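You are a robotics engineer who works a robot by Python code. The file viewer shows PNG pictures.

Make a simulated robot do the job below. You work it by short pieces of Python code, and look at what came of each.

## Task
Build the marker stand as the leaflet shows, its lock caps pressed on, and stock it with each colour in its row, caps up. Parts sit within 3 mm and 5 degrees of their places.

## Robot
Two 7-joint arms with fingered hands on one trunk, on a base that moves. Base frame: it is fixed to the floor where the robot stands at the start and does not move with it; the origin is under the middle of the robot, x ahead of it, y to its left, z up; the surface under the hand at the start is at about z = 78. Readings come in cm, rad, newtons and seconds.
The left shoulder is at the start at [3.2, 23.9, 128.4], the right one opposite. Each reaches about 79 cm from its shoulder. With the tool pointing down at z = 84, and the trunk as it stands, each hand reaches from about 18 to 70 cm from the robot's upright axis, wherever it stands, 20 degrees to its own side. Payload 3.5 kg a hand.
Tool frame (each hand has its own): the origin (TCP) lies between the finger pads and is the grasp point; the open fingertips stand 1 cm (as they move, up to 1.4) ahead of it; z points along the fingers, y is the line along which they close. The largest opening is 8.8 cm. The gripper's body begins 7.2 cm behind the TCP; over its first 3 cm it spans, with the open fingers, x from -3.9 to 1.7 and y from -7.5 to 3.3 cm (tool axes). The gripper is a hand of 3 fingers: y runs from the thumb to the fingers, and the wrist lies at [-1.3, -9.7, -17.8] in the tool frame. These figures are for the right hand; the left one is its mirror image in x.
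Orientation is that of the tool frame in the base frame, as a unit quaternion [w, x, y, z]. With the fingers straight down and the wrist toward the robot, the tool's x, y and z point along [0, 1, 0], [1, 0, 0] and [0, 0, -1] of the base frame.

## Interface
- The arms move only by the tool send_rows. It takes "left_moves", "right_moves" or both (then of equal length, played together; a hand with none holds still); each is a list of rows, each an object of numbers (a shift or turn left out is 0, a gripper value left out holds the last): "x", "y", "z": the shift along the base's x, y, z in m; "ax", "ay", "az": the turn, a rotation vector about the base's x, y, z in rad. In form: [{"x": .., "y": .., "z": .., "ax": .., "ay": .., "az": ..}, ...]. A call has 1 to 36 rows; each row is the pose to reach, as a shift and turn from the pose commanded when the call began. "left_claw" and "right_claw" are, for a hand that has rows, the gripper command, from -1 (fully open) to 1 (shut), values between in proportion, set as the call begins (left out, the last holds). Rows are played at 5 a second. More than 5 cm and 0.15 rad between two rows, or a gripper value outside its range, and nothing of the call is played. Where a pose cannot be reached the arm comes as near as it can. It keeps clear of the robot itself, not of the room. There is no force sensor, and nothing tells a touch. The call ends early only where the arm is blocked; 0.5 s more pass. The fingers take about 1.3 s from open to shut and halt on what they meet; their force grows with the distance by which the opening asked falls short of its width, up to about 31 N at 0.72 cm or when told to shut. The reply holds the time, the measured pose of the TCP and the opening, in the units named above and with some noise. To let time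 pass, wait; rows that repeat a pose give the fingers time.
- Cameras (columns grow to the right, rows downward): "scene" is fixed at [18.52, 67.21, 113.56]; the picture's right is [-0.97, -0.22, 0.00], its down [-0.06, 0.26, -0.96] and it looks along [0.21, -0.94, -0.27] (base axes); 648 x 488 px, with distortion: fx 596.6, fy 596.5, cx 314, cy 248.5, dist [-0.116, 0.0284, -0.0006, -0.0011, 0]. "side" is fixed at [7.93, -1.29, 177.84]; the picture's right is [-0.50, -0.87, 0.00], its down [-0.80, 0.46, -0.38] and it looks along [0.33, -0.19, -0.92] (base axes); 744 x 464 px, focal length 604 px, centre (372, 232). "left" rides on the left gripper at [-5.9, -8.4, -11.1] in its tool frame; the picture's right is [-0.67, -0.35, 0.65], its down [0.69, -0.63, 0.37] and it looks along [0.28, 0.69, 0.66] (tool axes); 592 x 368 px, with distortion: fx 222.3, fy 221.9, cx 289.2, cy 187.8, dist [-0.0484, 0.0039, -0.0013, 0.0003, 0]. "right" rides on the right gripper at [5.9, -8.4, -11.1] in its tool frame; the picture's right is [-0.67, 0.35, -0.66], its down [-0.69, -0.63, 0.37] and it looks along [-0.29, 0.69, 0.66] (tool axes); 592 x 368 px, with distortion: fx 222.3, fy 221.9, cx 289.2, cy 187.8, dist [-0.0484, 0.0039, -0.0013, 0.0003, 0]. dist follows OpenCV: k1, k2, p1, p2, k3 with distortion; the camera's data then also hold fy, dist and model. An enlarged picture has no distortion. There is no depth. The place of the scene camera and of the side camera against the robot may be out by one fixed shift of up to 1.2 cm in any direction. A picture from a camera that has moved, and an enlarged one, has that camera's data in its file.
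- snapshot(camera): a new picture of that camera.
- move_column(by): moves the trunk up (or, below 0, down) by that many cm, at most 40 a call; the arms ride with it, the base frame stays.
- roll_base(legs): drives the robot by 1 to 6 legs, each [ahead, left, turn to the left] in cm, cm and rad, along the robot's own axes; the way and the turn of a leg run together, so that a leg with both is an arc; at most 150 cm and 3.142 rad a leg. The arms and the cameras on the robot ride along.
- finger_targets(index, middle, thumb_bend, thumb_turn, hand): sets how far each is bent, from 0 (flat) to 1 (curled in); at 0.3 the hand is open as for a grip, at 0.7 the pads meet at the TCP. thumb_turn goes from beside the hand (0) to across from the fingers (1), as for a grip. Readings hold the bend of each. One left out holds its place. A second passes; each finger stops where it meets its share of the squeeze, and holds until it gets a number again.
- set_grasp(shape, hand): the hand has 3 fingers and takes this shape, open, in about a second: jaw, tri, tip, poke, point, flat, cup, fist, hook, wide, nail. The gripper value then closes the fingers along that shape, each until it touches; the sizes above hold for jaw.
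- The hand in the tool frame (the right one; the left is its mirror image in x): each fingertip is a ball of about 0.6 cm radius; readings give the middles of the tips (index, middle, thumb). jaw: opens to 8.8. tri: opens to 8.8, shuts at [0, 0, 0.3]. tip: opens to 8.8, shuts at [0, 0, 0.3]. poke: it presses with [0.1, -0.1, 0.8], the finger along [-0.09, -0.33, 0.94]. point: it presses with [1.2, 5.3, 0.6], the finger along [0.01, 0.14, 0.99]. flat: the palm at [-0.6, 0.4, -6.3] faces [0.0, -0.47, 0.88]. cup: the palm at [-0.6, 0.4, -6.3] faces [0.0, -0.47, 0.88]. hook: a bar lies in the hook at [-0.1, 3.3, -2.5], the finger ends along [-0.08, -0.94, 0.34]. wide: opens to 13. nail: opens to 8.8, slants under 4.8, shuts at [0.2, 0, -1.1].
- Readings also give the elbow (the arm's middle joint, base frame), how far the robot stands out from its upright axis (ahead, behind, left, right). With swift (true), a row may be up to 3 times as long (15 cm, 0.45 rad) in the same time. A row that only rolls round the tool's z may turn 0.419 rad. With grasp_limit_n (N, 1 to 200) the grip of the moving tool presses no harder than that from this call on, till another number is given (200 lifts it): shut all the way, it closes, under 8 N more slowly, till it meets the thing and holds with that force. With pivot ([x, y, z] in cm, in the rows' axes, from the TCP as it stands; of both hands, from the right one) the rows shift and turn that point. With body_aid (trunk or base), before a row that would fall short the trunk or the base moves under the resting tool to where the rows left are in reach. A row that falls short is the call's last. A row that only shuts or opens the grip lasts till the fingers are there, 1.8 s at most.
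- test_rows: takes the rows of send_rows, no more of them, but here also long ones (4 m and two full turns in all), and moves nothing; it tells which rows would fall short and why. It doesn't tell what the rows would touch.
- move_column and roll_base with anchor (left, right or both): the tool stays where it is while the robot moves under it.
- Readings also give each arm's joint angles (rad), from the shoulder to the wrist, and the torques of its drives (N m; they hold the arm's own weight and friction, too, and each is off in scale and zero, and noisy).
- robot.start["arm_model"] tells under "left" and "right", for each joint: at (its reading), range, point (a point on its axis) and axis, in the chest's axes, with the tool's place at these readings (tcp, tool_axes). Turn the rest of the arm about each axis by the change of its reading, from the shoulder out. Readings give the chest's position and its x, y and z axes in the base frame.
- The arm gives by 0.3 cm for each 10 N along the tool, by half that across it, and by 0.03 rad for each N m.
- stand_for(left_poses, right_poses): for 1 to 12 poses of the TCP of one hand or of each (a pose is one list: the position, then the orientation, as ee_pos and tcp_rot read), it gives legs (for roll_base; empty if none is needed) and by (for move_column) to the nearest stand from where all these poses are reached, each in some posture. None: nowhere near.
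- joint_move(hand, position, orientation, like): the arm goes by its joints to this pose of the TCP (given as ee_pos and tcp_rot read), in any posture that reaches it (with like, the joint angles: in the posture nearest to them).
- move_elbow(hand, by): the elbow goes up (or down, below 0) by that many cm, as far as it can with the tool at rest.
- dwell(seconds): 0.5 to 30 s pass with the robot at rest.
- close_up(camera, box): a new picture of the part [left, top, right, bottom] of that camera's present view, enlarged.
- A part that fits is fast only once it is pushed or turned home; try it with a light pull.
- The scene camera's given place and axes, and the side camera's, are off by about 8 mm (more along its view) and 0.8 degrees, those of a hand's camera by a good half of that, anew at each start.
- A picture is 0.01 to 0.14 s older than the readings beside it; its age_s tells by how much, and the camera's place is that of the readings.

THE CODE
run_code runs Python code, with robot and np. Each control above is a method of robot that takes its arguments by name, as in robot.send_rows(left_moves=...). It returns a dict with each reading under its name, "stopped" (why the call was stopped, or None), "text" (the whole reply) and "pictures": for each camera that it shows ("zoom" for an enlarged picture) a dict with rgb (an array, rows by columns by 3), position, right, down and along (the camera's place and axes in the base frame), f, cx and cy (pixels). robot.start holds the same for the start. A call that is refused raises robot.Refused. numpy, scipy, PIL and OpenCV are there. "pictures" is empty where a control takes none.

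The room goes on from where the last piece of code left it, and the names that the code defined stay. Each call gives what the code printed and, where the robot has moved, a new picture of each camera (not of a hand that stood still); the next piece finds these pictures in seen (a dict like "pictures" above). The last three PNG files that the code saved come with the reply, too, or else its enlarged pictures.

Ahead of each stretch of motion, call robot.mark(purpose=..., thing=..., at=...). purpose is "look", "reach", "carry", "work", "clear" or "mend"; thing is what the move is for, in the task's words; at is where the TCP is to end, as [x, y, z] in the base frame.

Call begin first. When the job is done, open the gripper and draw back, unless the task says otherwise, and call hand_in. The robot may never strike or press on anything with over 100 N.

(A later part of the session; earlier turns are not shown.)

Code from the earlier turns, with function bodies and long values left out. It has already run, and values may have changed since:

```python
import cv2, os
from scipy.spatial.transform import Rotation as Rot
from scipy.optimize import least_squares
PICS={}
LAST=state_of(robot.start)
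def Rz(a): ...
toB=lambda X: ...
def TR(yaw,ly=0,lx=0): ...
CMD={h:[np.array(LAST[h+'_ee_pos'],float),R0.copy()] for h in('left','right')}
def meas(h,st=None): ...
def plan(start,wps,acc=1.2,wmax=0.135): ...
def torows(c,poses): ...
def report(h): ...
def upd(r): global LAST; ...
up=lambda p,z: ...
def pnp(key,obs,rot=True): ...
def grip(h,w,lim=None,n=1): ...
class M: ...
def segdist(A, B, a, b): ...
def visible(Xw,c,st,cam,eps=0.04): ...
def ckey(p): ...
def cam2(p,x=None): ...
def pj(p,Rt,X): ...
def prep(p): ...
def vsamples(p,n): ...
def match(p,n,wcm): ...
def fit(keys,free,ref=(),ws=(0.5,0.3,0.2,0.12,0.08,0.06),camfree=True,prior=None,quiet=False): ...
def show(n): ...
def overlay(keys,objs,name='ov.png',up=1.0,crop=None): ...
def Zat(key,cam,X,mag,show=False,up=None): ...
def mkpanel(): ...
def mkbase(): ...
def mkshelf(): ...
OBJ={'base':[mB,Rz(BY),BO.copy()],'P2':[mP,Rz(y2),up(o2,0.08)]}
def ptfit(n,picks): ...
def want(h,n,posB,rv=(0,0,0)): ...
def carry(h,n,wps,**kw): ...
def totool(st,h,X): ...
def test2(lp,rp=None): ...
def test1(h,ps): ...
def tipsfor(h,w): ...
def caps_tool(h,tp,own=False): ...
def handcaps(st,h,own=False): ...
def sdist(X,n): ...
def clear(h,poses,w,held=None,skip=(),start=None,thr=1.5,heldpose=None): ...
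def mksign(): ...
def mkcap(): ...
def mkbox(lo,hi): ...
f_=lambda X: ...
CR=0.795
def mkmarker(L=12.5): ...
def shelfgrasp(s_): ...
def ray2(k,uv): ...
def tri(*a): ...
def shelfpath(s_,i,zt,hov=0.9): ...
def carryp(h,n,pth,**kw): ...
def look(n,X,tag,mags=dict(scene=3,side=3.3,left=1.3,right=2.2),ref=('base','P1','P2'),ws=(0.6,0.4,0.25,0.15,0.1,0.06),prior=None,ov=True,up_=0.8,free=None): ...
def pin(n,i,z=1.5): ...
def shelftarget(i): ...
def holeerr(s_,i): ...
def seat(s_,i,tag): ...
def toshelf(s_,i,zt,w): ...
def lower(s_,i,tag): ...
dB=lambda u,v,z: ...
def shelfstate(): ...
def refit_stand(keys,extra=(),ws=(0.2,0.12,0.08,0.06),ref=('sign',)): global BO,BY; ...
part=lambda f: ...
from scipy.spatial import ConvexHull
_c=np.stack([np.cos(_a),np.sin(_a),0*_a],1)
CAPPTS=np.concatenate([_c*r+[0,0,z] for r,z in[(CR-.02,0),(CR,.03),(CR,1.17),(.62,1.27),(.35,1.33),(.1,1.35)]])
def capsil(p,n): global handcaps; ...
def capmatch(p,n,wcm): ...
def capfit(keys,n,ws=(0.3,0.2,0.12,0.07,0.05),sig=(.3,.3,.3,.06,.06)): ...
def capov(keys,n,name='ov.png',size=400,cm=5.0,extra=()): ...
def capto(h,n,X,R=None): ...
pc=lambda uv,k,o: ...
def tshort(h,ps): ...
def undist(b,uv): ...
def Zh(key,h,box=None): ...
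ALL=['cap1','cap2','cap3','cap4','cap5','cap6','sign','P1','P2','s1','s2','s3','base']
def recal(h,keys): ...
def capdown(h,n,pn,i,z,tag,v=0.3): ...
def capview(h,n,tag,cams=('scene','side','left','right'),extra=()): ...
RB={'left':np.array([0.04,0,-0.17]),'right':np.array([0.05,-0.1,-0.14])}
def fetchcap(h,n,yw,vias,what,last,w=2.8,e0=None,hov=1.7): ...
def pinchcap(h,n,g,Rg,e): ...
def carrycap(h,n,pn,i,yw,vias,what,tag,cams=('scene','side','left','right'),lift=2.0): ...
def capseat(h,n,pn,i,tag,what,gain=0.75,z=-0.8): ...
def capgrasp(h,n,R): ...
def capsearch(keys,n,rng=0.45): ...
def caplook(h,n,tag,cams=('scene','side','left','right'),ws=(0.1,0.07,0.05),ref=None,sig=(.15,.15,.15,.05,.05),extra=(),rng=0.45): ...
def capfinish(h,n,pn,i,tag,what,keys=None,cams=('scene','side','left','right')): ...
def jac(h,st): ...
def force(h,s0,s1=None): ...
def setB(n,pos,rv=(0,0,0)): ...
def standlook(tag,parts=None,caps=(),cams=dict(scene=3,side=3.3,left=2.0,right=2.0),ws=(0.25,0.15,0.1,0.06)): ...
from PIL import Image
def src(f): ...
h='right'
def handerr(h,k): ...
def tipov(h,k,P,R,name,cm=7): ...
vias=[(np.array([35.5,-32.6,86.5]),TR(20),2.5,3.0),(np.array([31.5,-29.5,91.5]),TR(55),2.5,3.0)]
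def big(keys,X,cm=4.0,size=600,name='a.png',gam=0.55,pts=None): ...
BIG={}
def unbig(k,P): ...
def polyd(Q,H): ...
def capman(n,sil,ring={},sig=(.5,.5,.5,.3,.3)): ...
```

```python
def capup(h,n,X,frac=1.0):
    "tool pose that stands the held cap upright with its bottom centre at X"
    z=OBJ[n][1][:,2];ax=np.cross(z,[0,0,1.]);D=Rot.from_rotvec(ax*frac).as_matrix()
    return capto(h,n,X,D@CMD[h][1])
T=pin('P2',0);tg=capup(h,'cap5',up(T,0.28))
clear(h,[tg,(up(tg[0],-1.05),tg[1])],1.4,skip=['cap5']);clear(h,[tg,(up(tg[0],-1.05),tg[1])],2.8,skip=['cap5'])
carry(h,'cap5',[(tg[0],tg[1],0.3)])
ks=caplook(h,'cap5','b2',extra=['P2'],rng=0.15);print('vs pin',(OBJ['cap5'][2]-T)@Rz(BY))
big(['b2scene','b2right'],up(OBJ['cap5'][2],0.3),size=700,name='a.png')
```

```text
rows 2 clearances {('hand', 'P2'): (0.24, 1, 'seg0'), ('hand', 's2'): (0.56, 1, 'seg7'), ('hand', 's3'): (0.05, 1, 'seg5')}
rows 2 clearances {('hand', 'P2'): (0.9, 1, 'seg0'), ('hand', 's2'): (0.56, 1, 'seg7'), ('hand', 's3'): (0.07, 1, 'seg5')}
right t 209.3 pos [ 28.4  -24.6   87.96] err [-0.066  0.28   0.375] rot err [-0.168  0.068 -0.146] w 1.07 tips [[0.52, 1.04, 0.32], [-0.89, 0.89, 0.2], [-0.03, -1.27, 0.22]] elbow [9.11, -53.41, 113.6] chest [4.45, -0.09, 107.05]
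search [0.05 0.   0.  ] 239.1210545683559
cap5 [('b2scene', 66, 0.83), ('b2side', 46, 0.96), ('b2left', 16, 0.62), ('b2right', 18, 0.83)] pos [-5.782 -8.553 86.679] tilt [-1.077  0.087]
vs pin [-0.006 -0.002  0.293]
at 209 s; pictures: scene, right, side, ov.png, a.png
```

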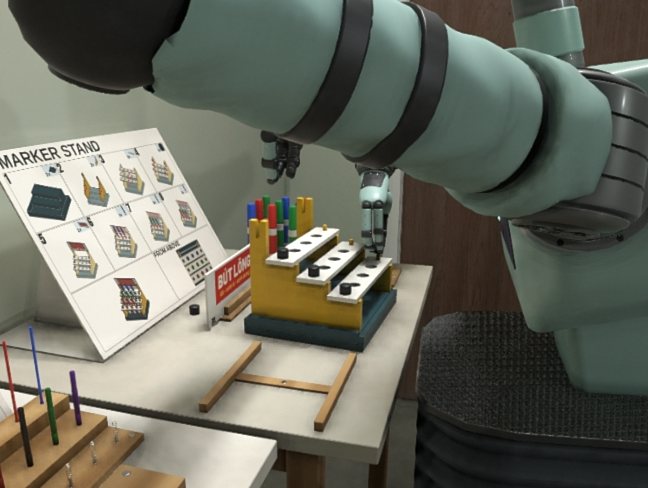

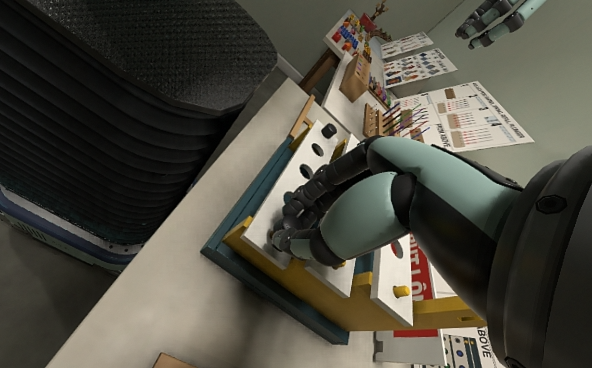

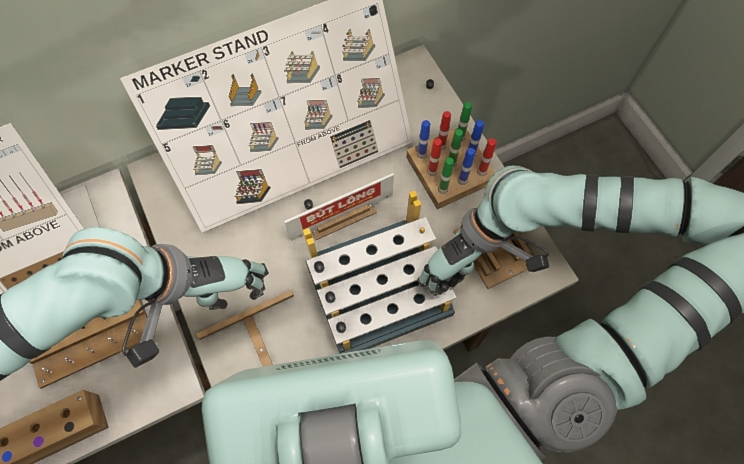

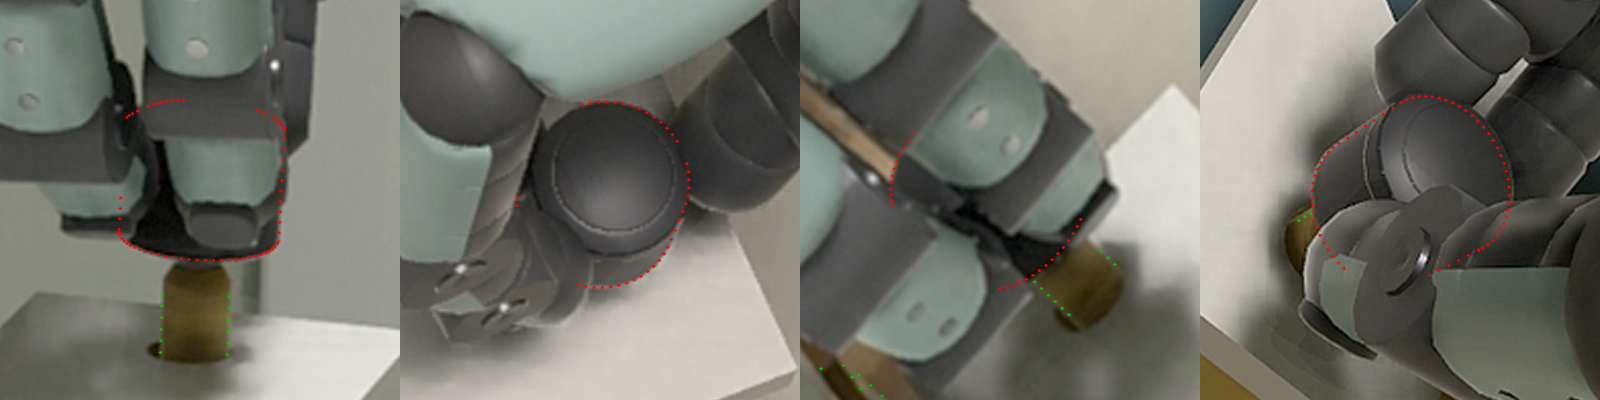

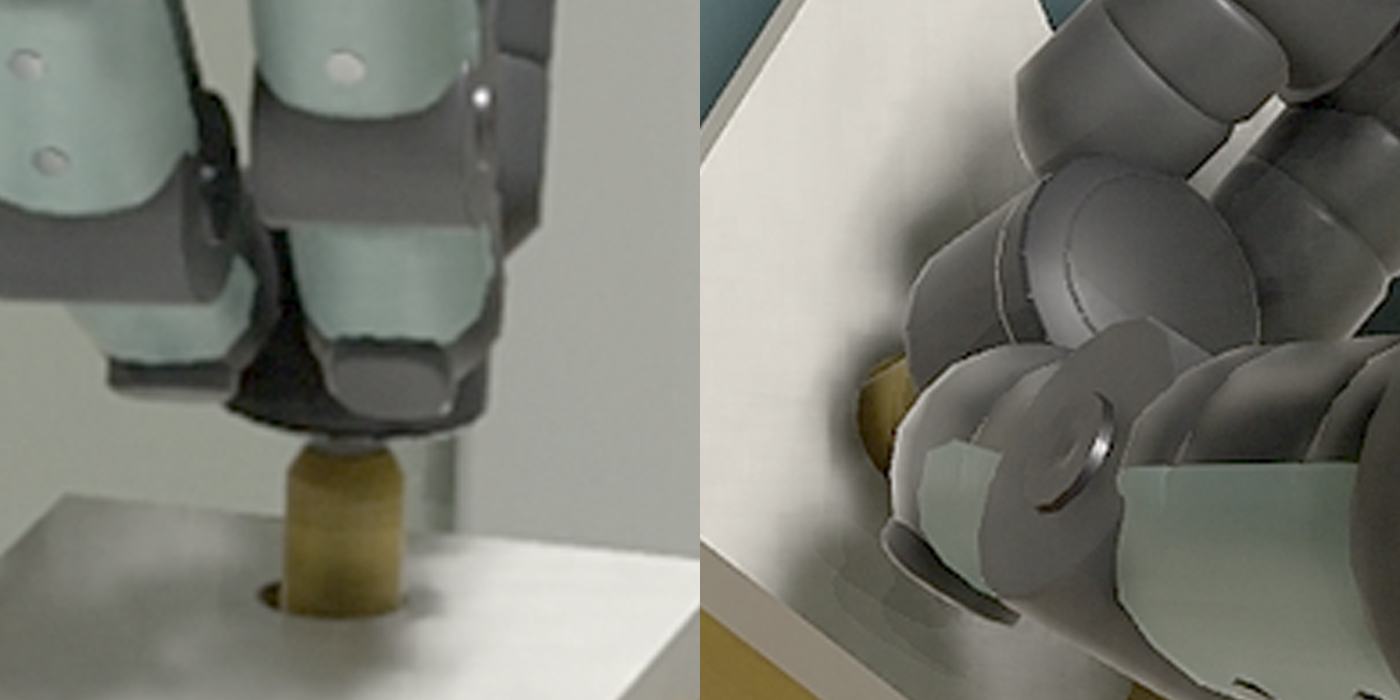

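```python
s0=LAST;capseat(h,'cap5','P2',0,'b3','fourth lock cap',z=-0.75);print(force(h,s0))
```

```text
right t 210.7 pos [ 28.32 -24.51  86.96] err [-0.151  0.369  0.417] rot err [-0.168  0.068 -0.146] w 1.07 tips [[0.52, 1.04, 0.32], [-0.89, 0.89, 0.2], [-0.03, -1.27, 0.22]] elbow [9.59, -53.19, 113.64] chest [4.46, -0.08, 107.05]
torques [3.05, 4.75, 5.51, -0.2, 0.12, 0.3, -0.07] [3.05, 4.5, 5.95, -0.26, 0.26, 0.18, -0.05]
[-1.254 -2.243  3.247]
at 211 s; pictures: scene, right, side, ov.png
```

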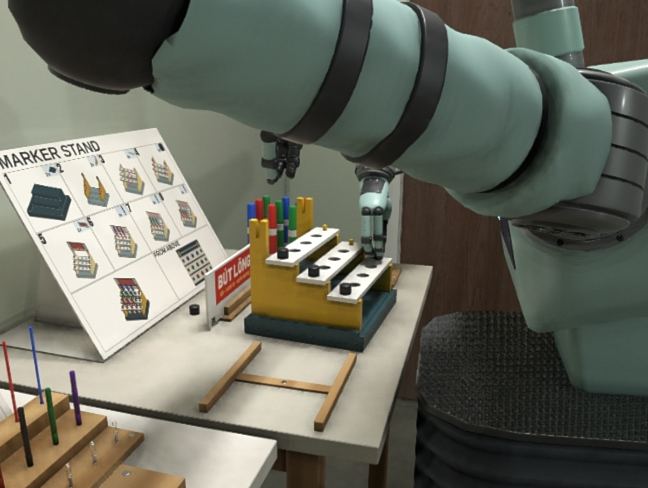

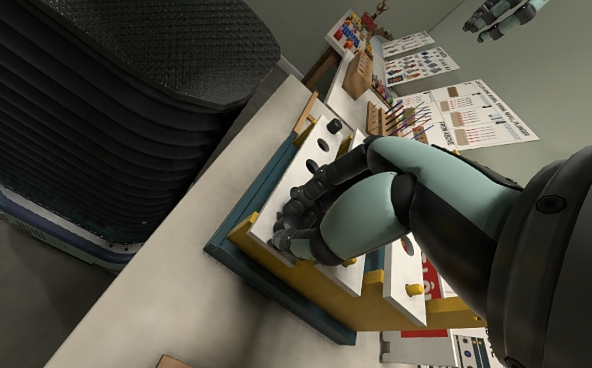

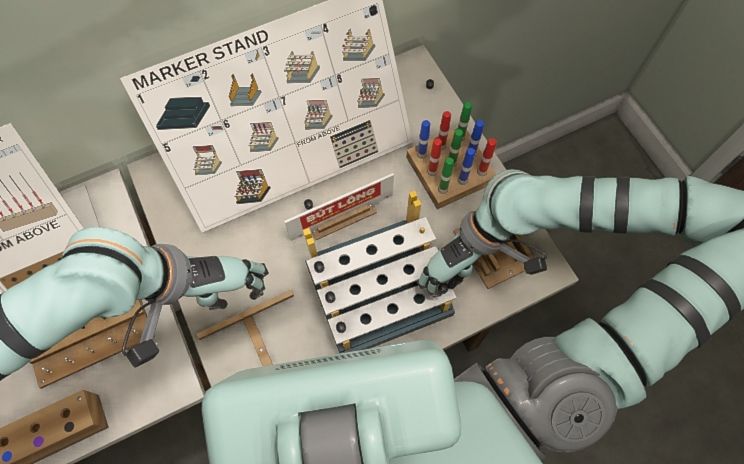

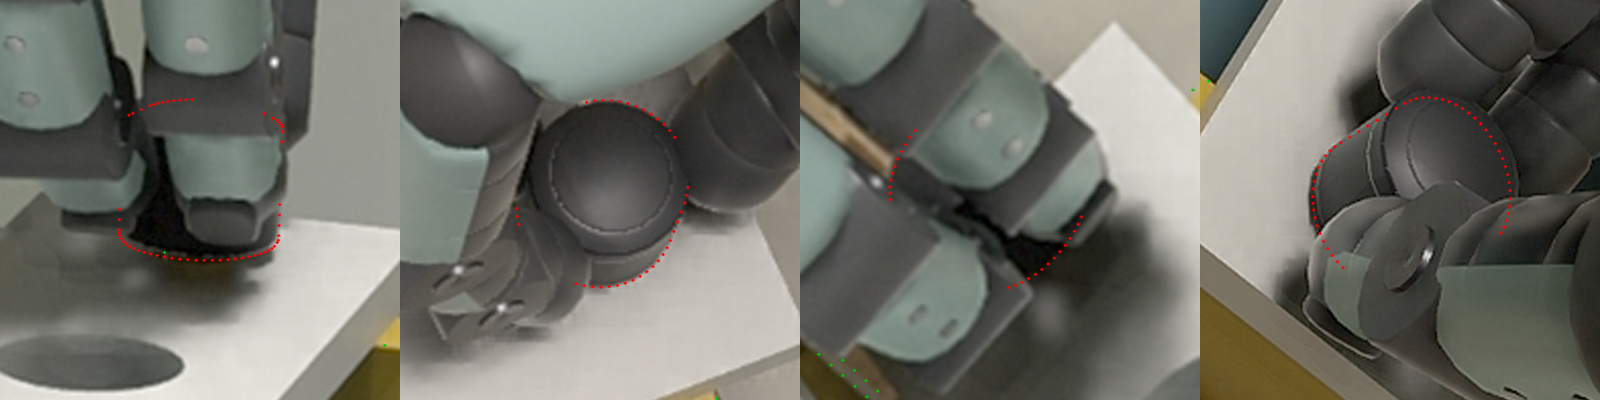

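```python
OBJ['cap5'][2][2]-=0.08;OBJ['cap4'][2][2]=78.04
c=CMD[h][0].copy()
vias=[(up(c,5),None,2.0,3.0),(np.array([36,-20,98.5]),TR(82),3.5,5.0),(np.array([53.5,-15,96.5]),TR(82),4.0,5.0)]
Rg=TR(82);g=capgrasp(h,'cap4',Rg)
pth=plan(CMD[h],vias+[(up(g,6),Rg,3.0,3.0),(up(g,1.7),Rg,1.6)])
clear(h,pth+[(g,Rg)],2.8,skip=['table','cap4','cap5'],thr=3);tshort(h,pth+[(g,Rg)])
print(robot.test_rows(right_moves=torows(CMD[h],pth))['text'][:600])
Image.fromarray(seen['side']['rgb']).save('a.png')
```

```text
rows 19 clearances {('hand', 'P2'): (0.92, 0, 'seg0'), ('hand', 's2'): (0.66, 0, 'seg7'), ('hand', 's3'): (0.37, 0, 'seg5'), ('hand', 'leaf'): (2.0, 18, 'seg5'), ('hand', 'sign'): (2.45, 18, 'seg16')}
every row is in reac
every row is in reach
right fingertips at the last pose, as now bent (base frame): [[55.0, -12.6, 80.9], [56.3, -13.0, 80.9], [55.1, -15.1, 81.0]]
at 211 s; pictures: scene, side, a.png
```

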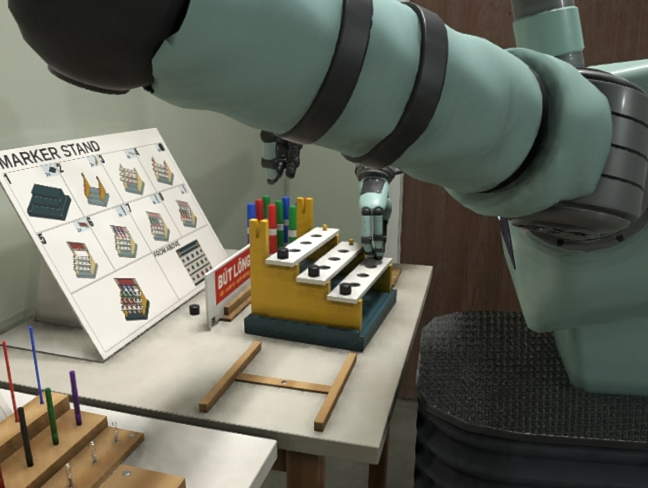

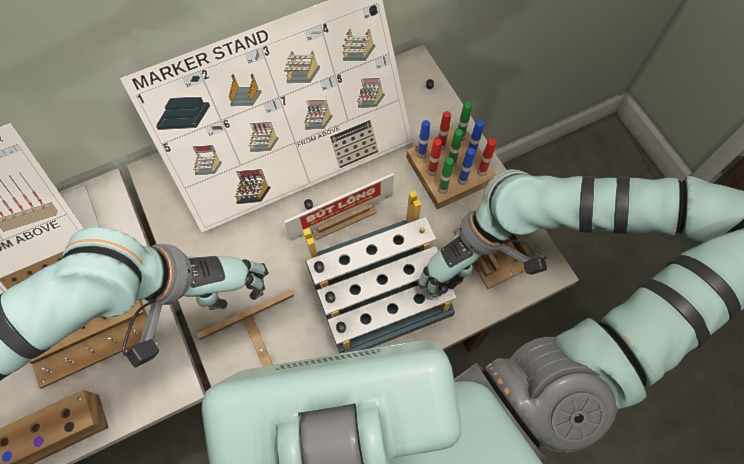

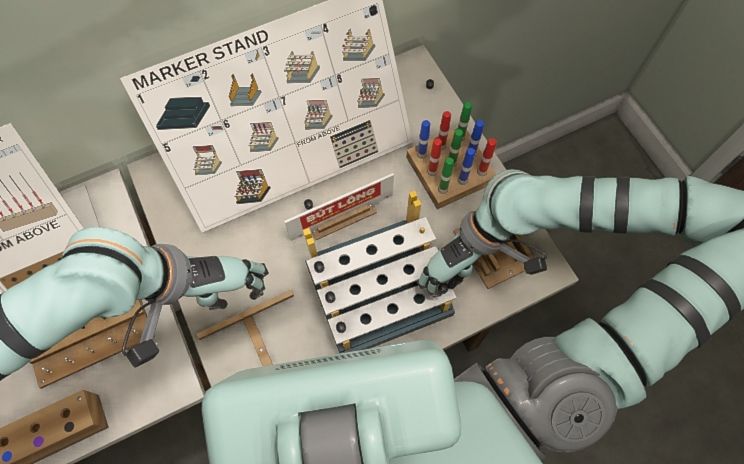

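```python
g,Rg,e,e2=fetchcap(h,'cap4',82,vias,'fifth lock cap','fourth lock cap',e0=[-0.05,0.15,0.15])
print(g,e,e2)
Zat('c4s','scene',up(OBJ['cap4'][2],1),6,show=True)
```

```text
rows 19 clearances {('hand', 'P2'): (1.41, 0, 'seg5'), ('hand', 's2'): (0.99, 0, 'seg5'), ('hand', 'cap5'): (0.88, 0, 'seg0')}
every row is in reac
right t 212.2 pos [ 28.31 -24.51  86.98] err [-0.161  0.369  0.387] rot err [-0.168  0.068 -0.146] w 2.72 tips [[0.38, 2.01, 0.34], [-0.9, 1.98, 0.37], [0.12, -2.08, 0.18]] elbow [9.59, -53.19, 113.64] chest [4.46, -0.08, 107.05]
right t 217.5 pos [ 55.33 -13.93  81.09] err [-0.12   0.227  0.41 ] rot err [-0.114  0.008 -0.024] w 2.72 tips [[0.38, 2.01, 0.34], [-0.9, 1.98, 0.37], [0.12, -2.08, 0.18]] elbow [32.38, -41.12, 95.81] chest [4.61, 0.01, 106.99]
inliers []
 cam right [ 0.078 -0.115 -0.177] [0.006 0.181 0.05 ]
hand error [-0.018  0.284  0.154] reading error [-0.12   0.227  0.41 ]
[ 55.4   -14.007  79.13 ] [-0.018  0.284  0.154] [-0.07   0.127  0.27 ]
at 217 s; pictures: scene, right, side, ov.png, c4s.png
```

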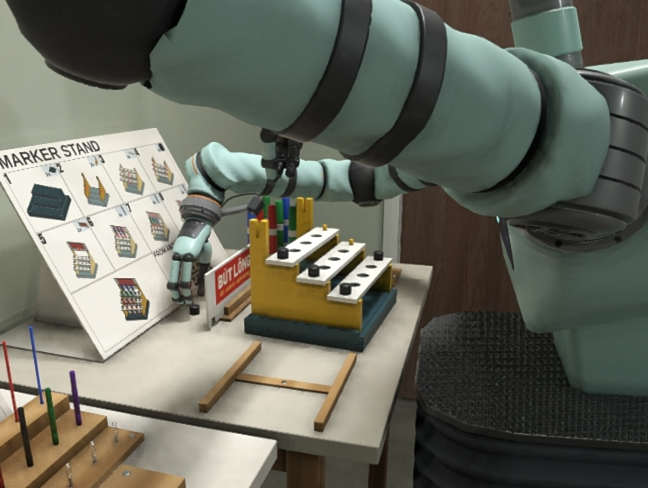

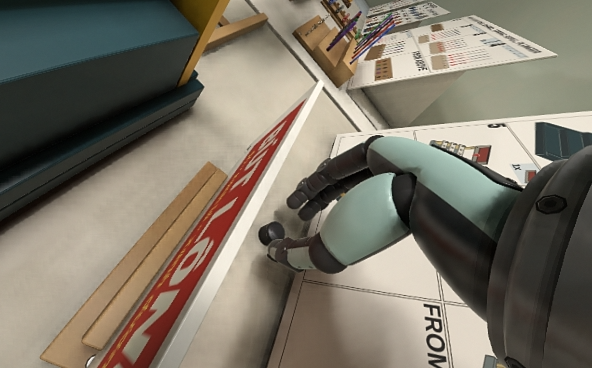

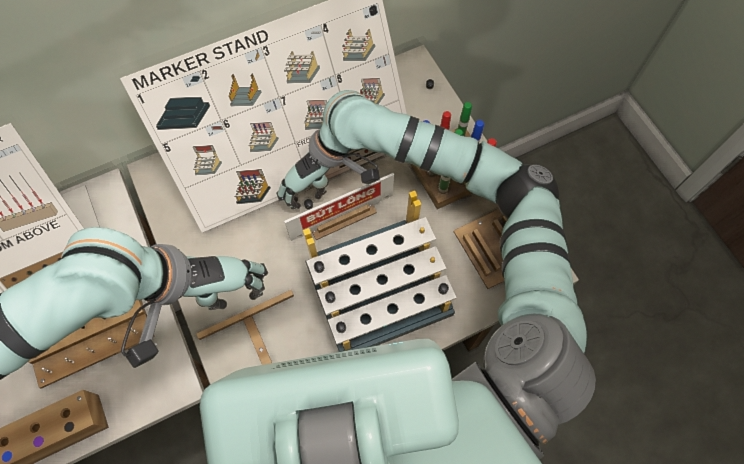

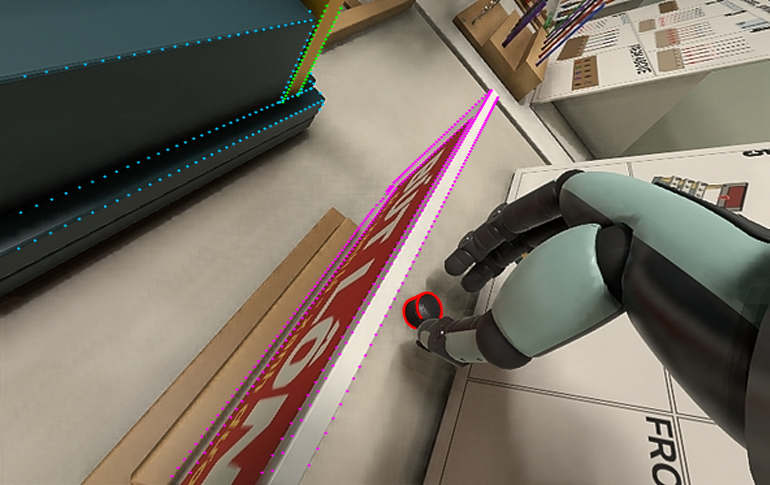

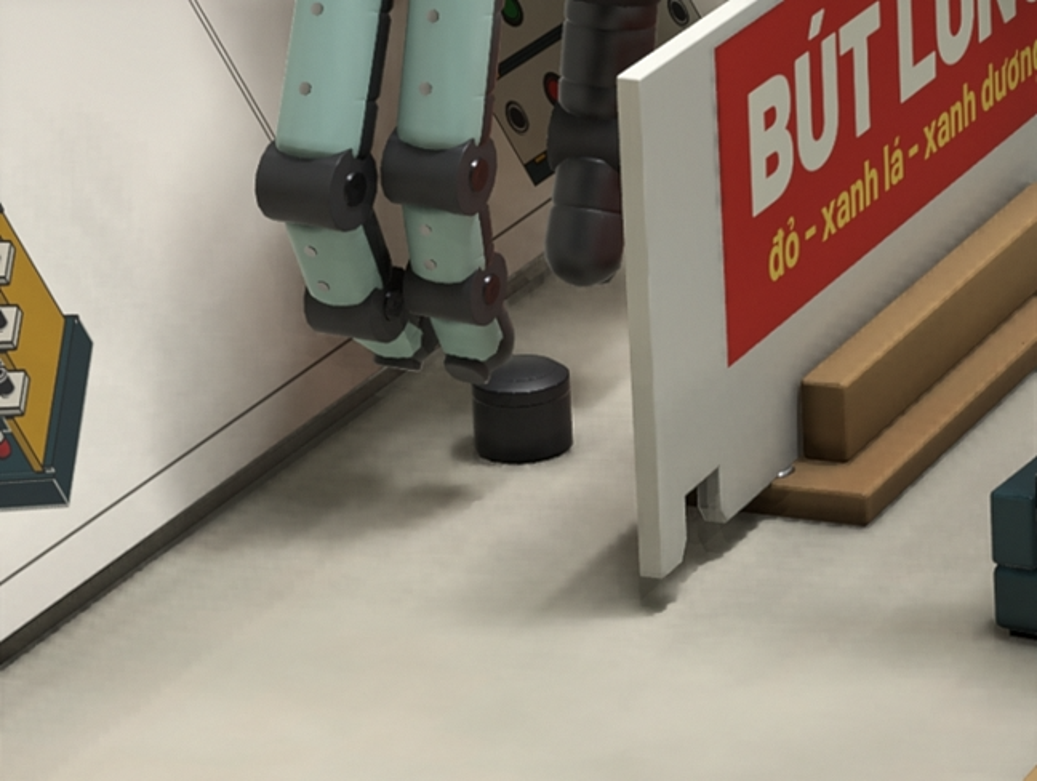

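```python
am=robot.start['arm_model']['right'];print(am.keys() if isinstance(am,dict) else type(am))
js=am['joints'] if 'joints' in am else am
print([j['range'] for j in js] if isinstance(js,list) else js)
print(LAST['right_joint angles'],LAST['right_elbow'])
def armclear(h,el=None,pose=None):
    p,R=pose or meas(h);sg=1 if h=='right' else -1;wr=p+R@np.array([-1.3*sg,-9.7,-17.8]);el=np.array(LAST[h+'_elbow'] if el is None else el)
    X=wr+(el-wr)*np.linspace(0,1,40)[:,None];print('wrist',wr,{n:round(float(sdist(X,n).min()),1) for n in OBJ if sdist(X,n).min()<10})
armclear(h)
Zat('a','scene',[45,-33,94],3.5,show=True);Zat('b','left',[45,-33,94],3,show=True)
```

```text
dict_keys(['at', 'range', 'point', 'axis', 'slides', 'tcp', 'tool_axes'])
{'at': [0.2433, 0.94422, 0.03037, 2.11866, 1.38841, -1.83713, 1.06273], 'range': [[-1.15192, 2.96706], [-0.40143, 2.56563], [-2.56563, 2.56563], [0.03491, 2.51327], [-2.86234, 2.86234], [-2.86234, 2.86234], [-3.00197, 3.00197]], 'point': [[3.76, -17.11, 0.14], [4.24, -23.83, 0.21], [5.99, -31.1, -4.87], [12.86, -47.89, -15.99], [21.4, -45.54, -12.31], [35.46, -36.51, -2.38], [38.9, -36.52, -6.67]], 'axis': [[-0.0006, -0.9549, 0.2969], [-0.9701, -0.0715, -0.2318], [0.1936, -0.8039, -0.5624], [-0.1756, -0.5924, 0.7863], [0.7231, 0.4644, 0.5113], [0.903, -0.4214, 0.0839], [0.6257, -0.0015, -0.7801]], 'slides': [False, False, False, False, False, False, False], 'tcp': [45.68, -35.28, -19.86], 'tool_axes': [[0.0003, 1.0, -0.0017], [0.9995, -0.0002, 0.0302], [0.0302, -0.0017, -0.9995]]}
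[1.084, 0.876, -0.7, 1.578, 2.005, -1.464, -0.302] [32.38, -41.12, 95.81]
wrist [ 55.266 -23.681  98.909] {'P2': 6.2, 'mk4': 8.5, 'mk7': 6.8, 'mk8': 8.4}
at 217 s; pictures: a.png, b.png
```

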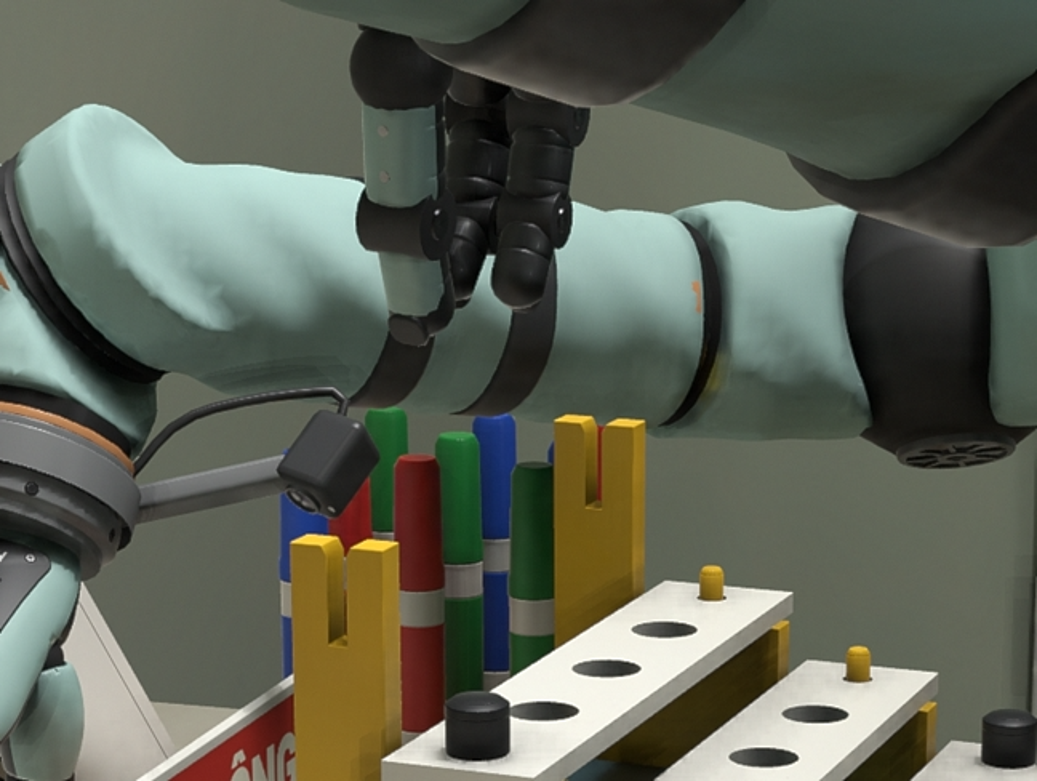

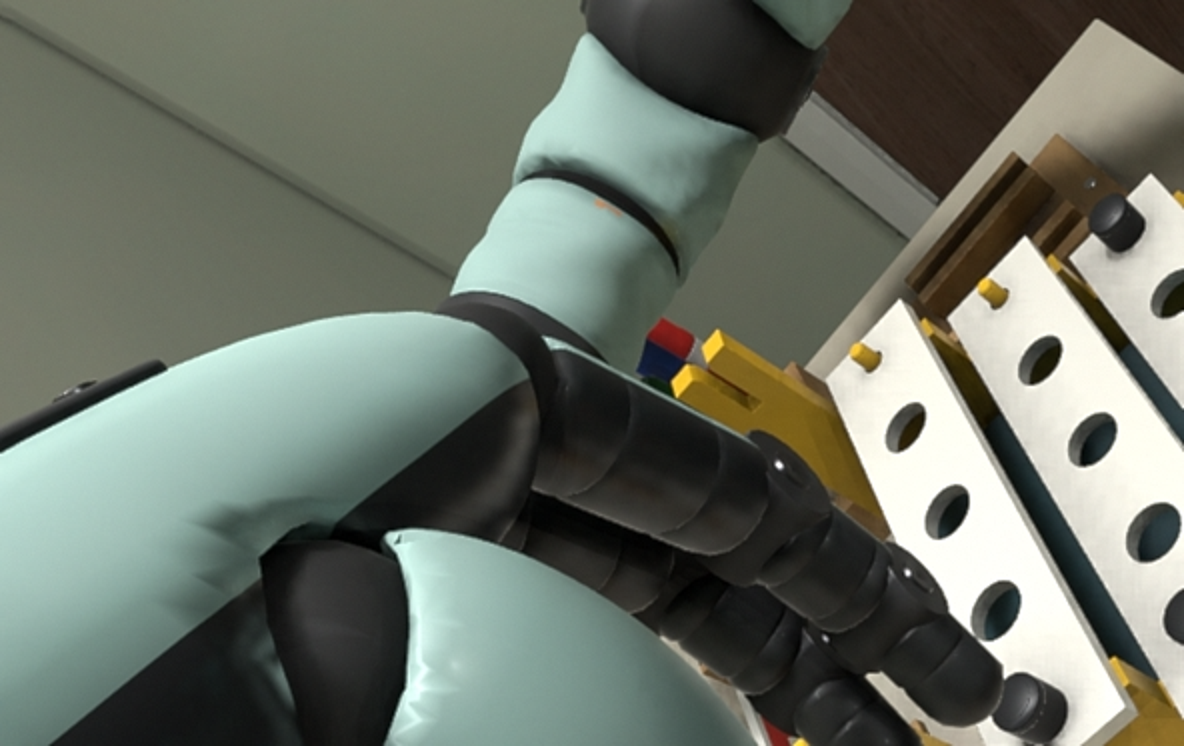

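```python
robot.mark(purpose='reach',thing='fifth lock cap (elbow up, clear of the markers)',at=[float(x) for x in g])
r=robot.move_elbow(hand='right',by=8);upd(r);report(h);armclear(h)
Zh('Hf',h);fit(['Hf'],[],ALL,ws=(0.4,0.2,0.12,0.08,0.06));e=handerr(h,'Hf');e2=meas(h)[0]-CMD[h][0]+RB[h];print(e2)
Zat('c4s','scene',up(OBJ['cap4'][2],1),6);Zat('c4r','right',up(OBJ['cap4'][2],1),4);Zat('c4d','side',up(OBJ['cap4'][2],1),6)
capfit(['c4s','c4r','c4d'],'cap4',sig=(.3,.3,.02,.005,.005));print(OBJ['cap4'][2]);capov(['c4s','c4r','c4d'],'cap4')
tipov('right','c4s',[CMD['right'][0]+e,CMD['right'][0]+e2],meas('right')[1],'a.png')
```

```text
right t 218.7 pos [ 55.38 -13.83  81.16] err [-0.07   0.327  0.48 ] rot err [-0.122 -0.106 -0.024] w 2.72 tips [[0.38, 2.01, 0.34], [-0.9, 1.98, 0.37], [0.12, -2.08, 0.18]] elbow [33.74, -42.34, 103.71] chest [4.53, -0.04, 107.09]
wrist [ 55.28  -23.578  98.981] {'P2': 8.8}
inliers []
 cam right [-0.035  0.008 -0.191] [0.007 0.09  0.031]
hand error [0.07  0.286 0.203] reading error [-0.07   0.327  0.48 ]
[-0.02   0.227  0.34 ]
cap4 [('c4s', 120, 0.94), ('c4r', 120, 0.99), ('c4d', 139, 0.97)] pos [19.457  5.857 77.998] tilt [0.001 0.091]
[ 55.478 -13.931  77.998]
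at 219 s; pictures: scene, side, ov.png, a.png
```

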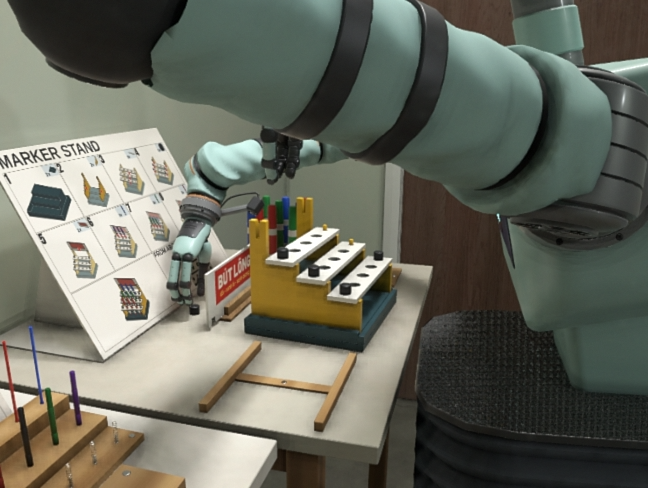

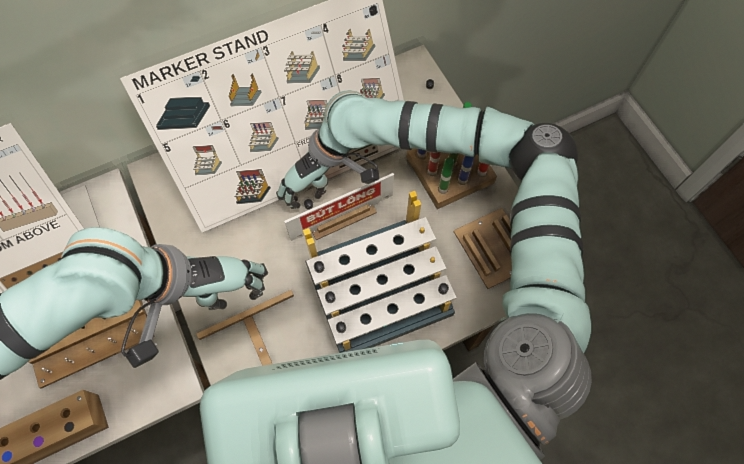

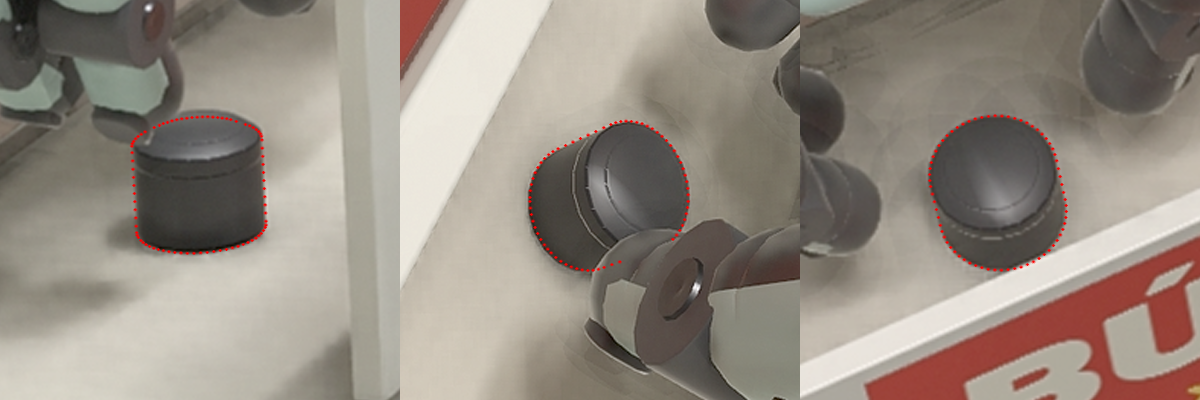

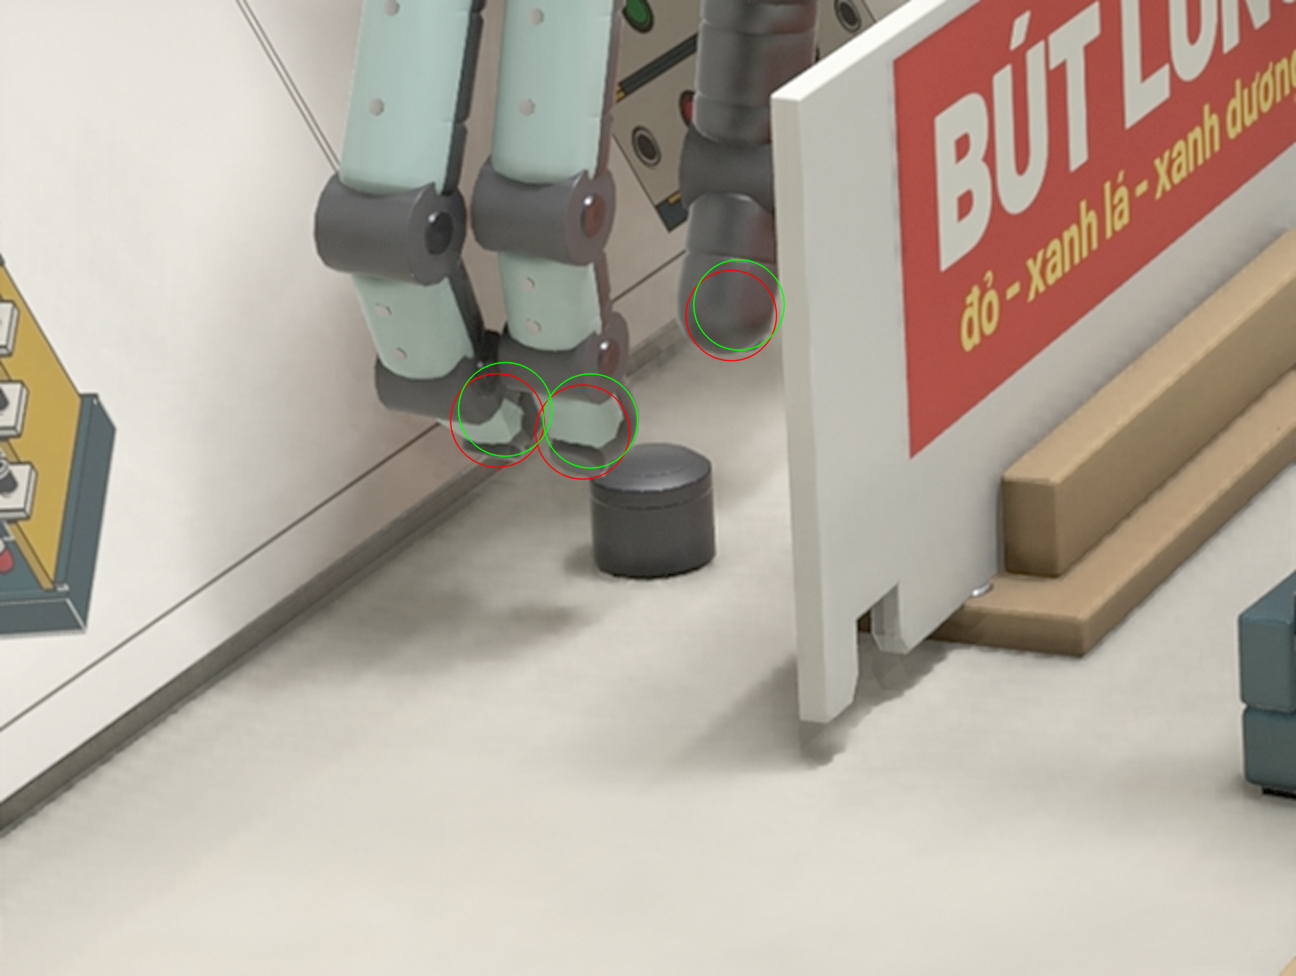

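```python
OBJ['cap4'][2][2]=78.03;g=capgrasp(h,'cap4',Rg)+[0,0,-0.04]
pinchcap(h,'cap4',g,Rg,e);armclear(h)
Zat('tr','right',meas('right')[0],3,show=True)
vias=[(np.array([54.5,-14.8,95.5]),TR(82),3.0,5.0),(np.array([37,-20.5,97.5]),TR(82),3.5,4.0)]
e=carrycap(h,'cap4','P2',1,82,vias,'fifth lock cap','b4')
big(['b4scene','b4side'],up(OBJ['cap4'][2],0.3),size=700,name='a.png');big(['b4left','b4right'],up(OBJ['cap4'][2],0.3),size=700,name='b.png')
```

```text
right t 219.5 pos [ 55.37 -13.94  79.27] err [0.013 0.351 0.353] rot err [-0.114  0.008 -0.024] w 2.72 tips [[0.38, 2.01, 0.34], [-0.9, 1.98, 0.37], [0.12, -2.08, 0.18]] elbow [33.22, -42.26, 102.83] chest [4.54, -0.05, 107.09]
right t 221.0 pos [ 55.37 -13.92  79.31] err [0.013 0.371 0.393] rot err [-0.114  0.008 -0.024] w 1.0 tips [[0.45, 0.98, 0.32], [-0.94, 1.13, 0.2], [-0.06, -1.31, 0.19]] elbow [33.42, -42.23, 102.82] chest [4.54, -0.04, 107.09]
wrist [ 55.306 -23.671  97.129] {'P2': 7.8, 'mk4': 9.7, 'mk7': 9.1}
rows 21 clearances {('hand', 's1'): (1.05, 20, 'seg5'), ('hand', 'P2'): (0.92, 20, 'seg0'), ('held', 'P2'): (0.84, 20)}
every row is in reac
right t 225.7 pos [ 32.81 -25.37  90.34] err [-0.009  0.285  0.368] rot err [-0.098  0.237 -0.024] w 0.89 tips [[0.47, 1.0, 0.44], [-0.92, 0.97, 0.43], [-0.02, -1.23, 0.29]] elbow [10.99, -51.91, 117.96] chest [4.45, -0.19, 107.25]
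search [ 0.15 -0.1  -0.05] 223.49563404145945
cap4 [('b4scene', 69, 0.97), ('b4side', 20, 0.9), ('b4left', 34, 1.0), ('b4right', 17, 1.0)] pos [-1.106 -8.763 89.016] tilt [1.793 4.154]
cap vs pin [ 0.17  -0.223  0.631]
at 226 s; pictures: scene, right, side, ov.png, a.png, b.png
```

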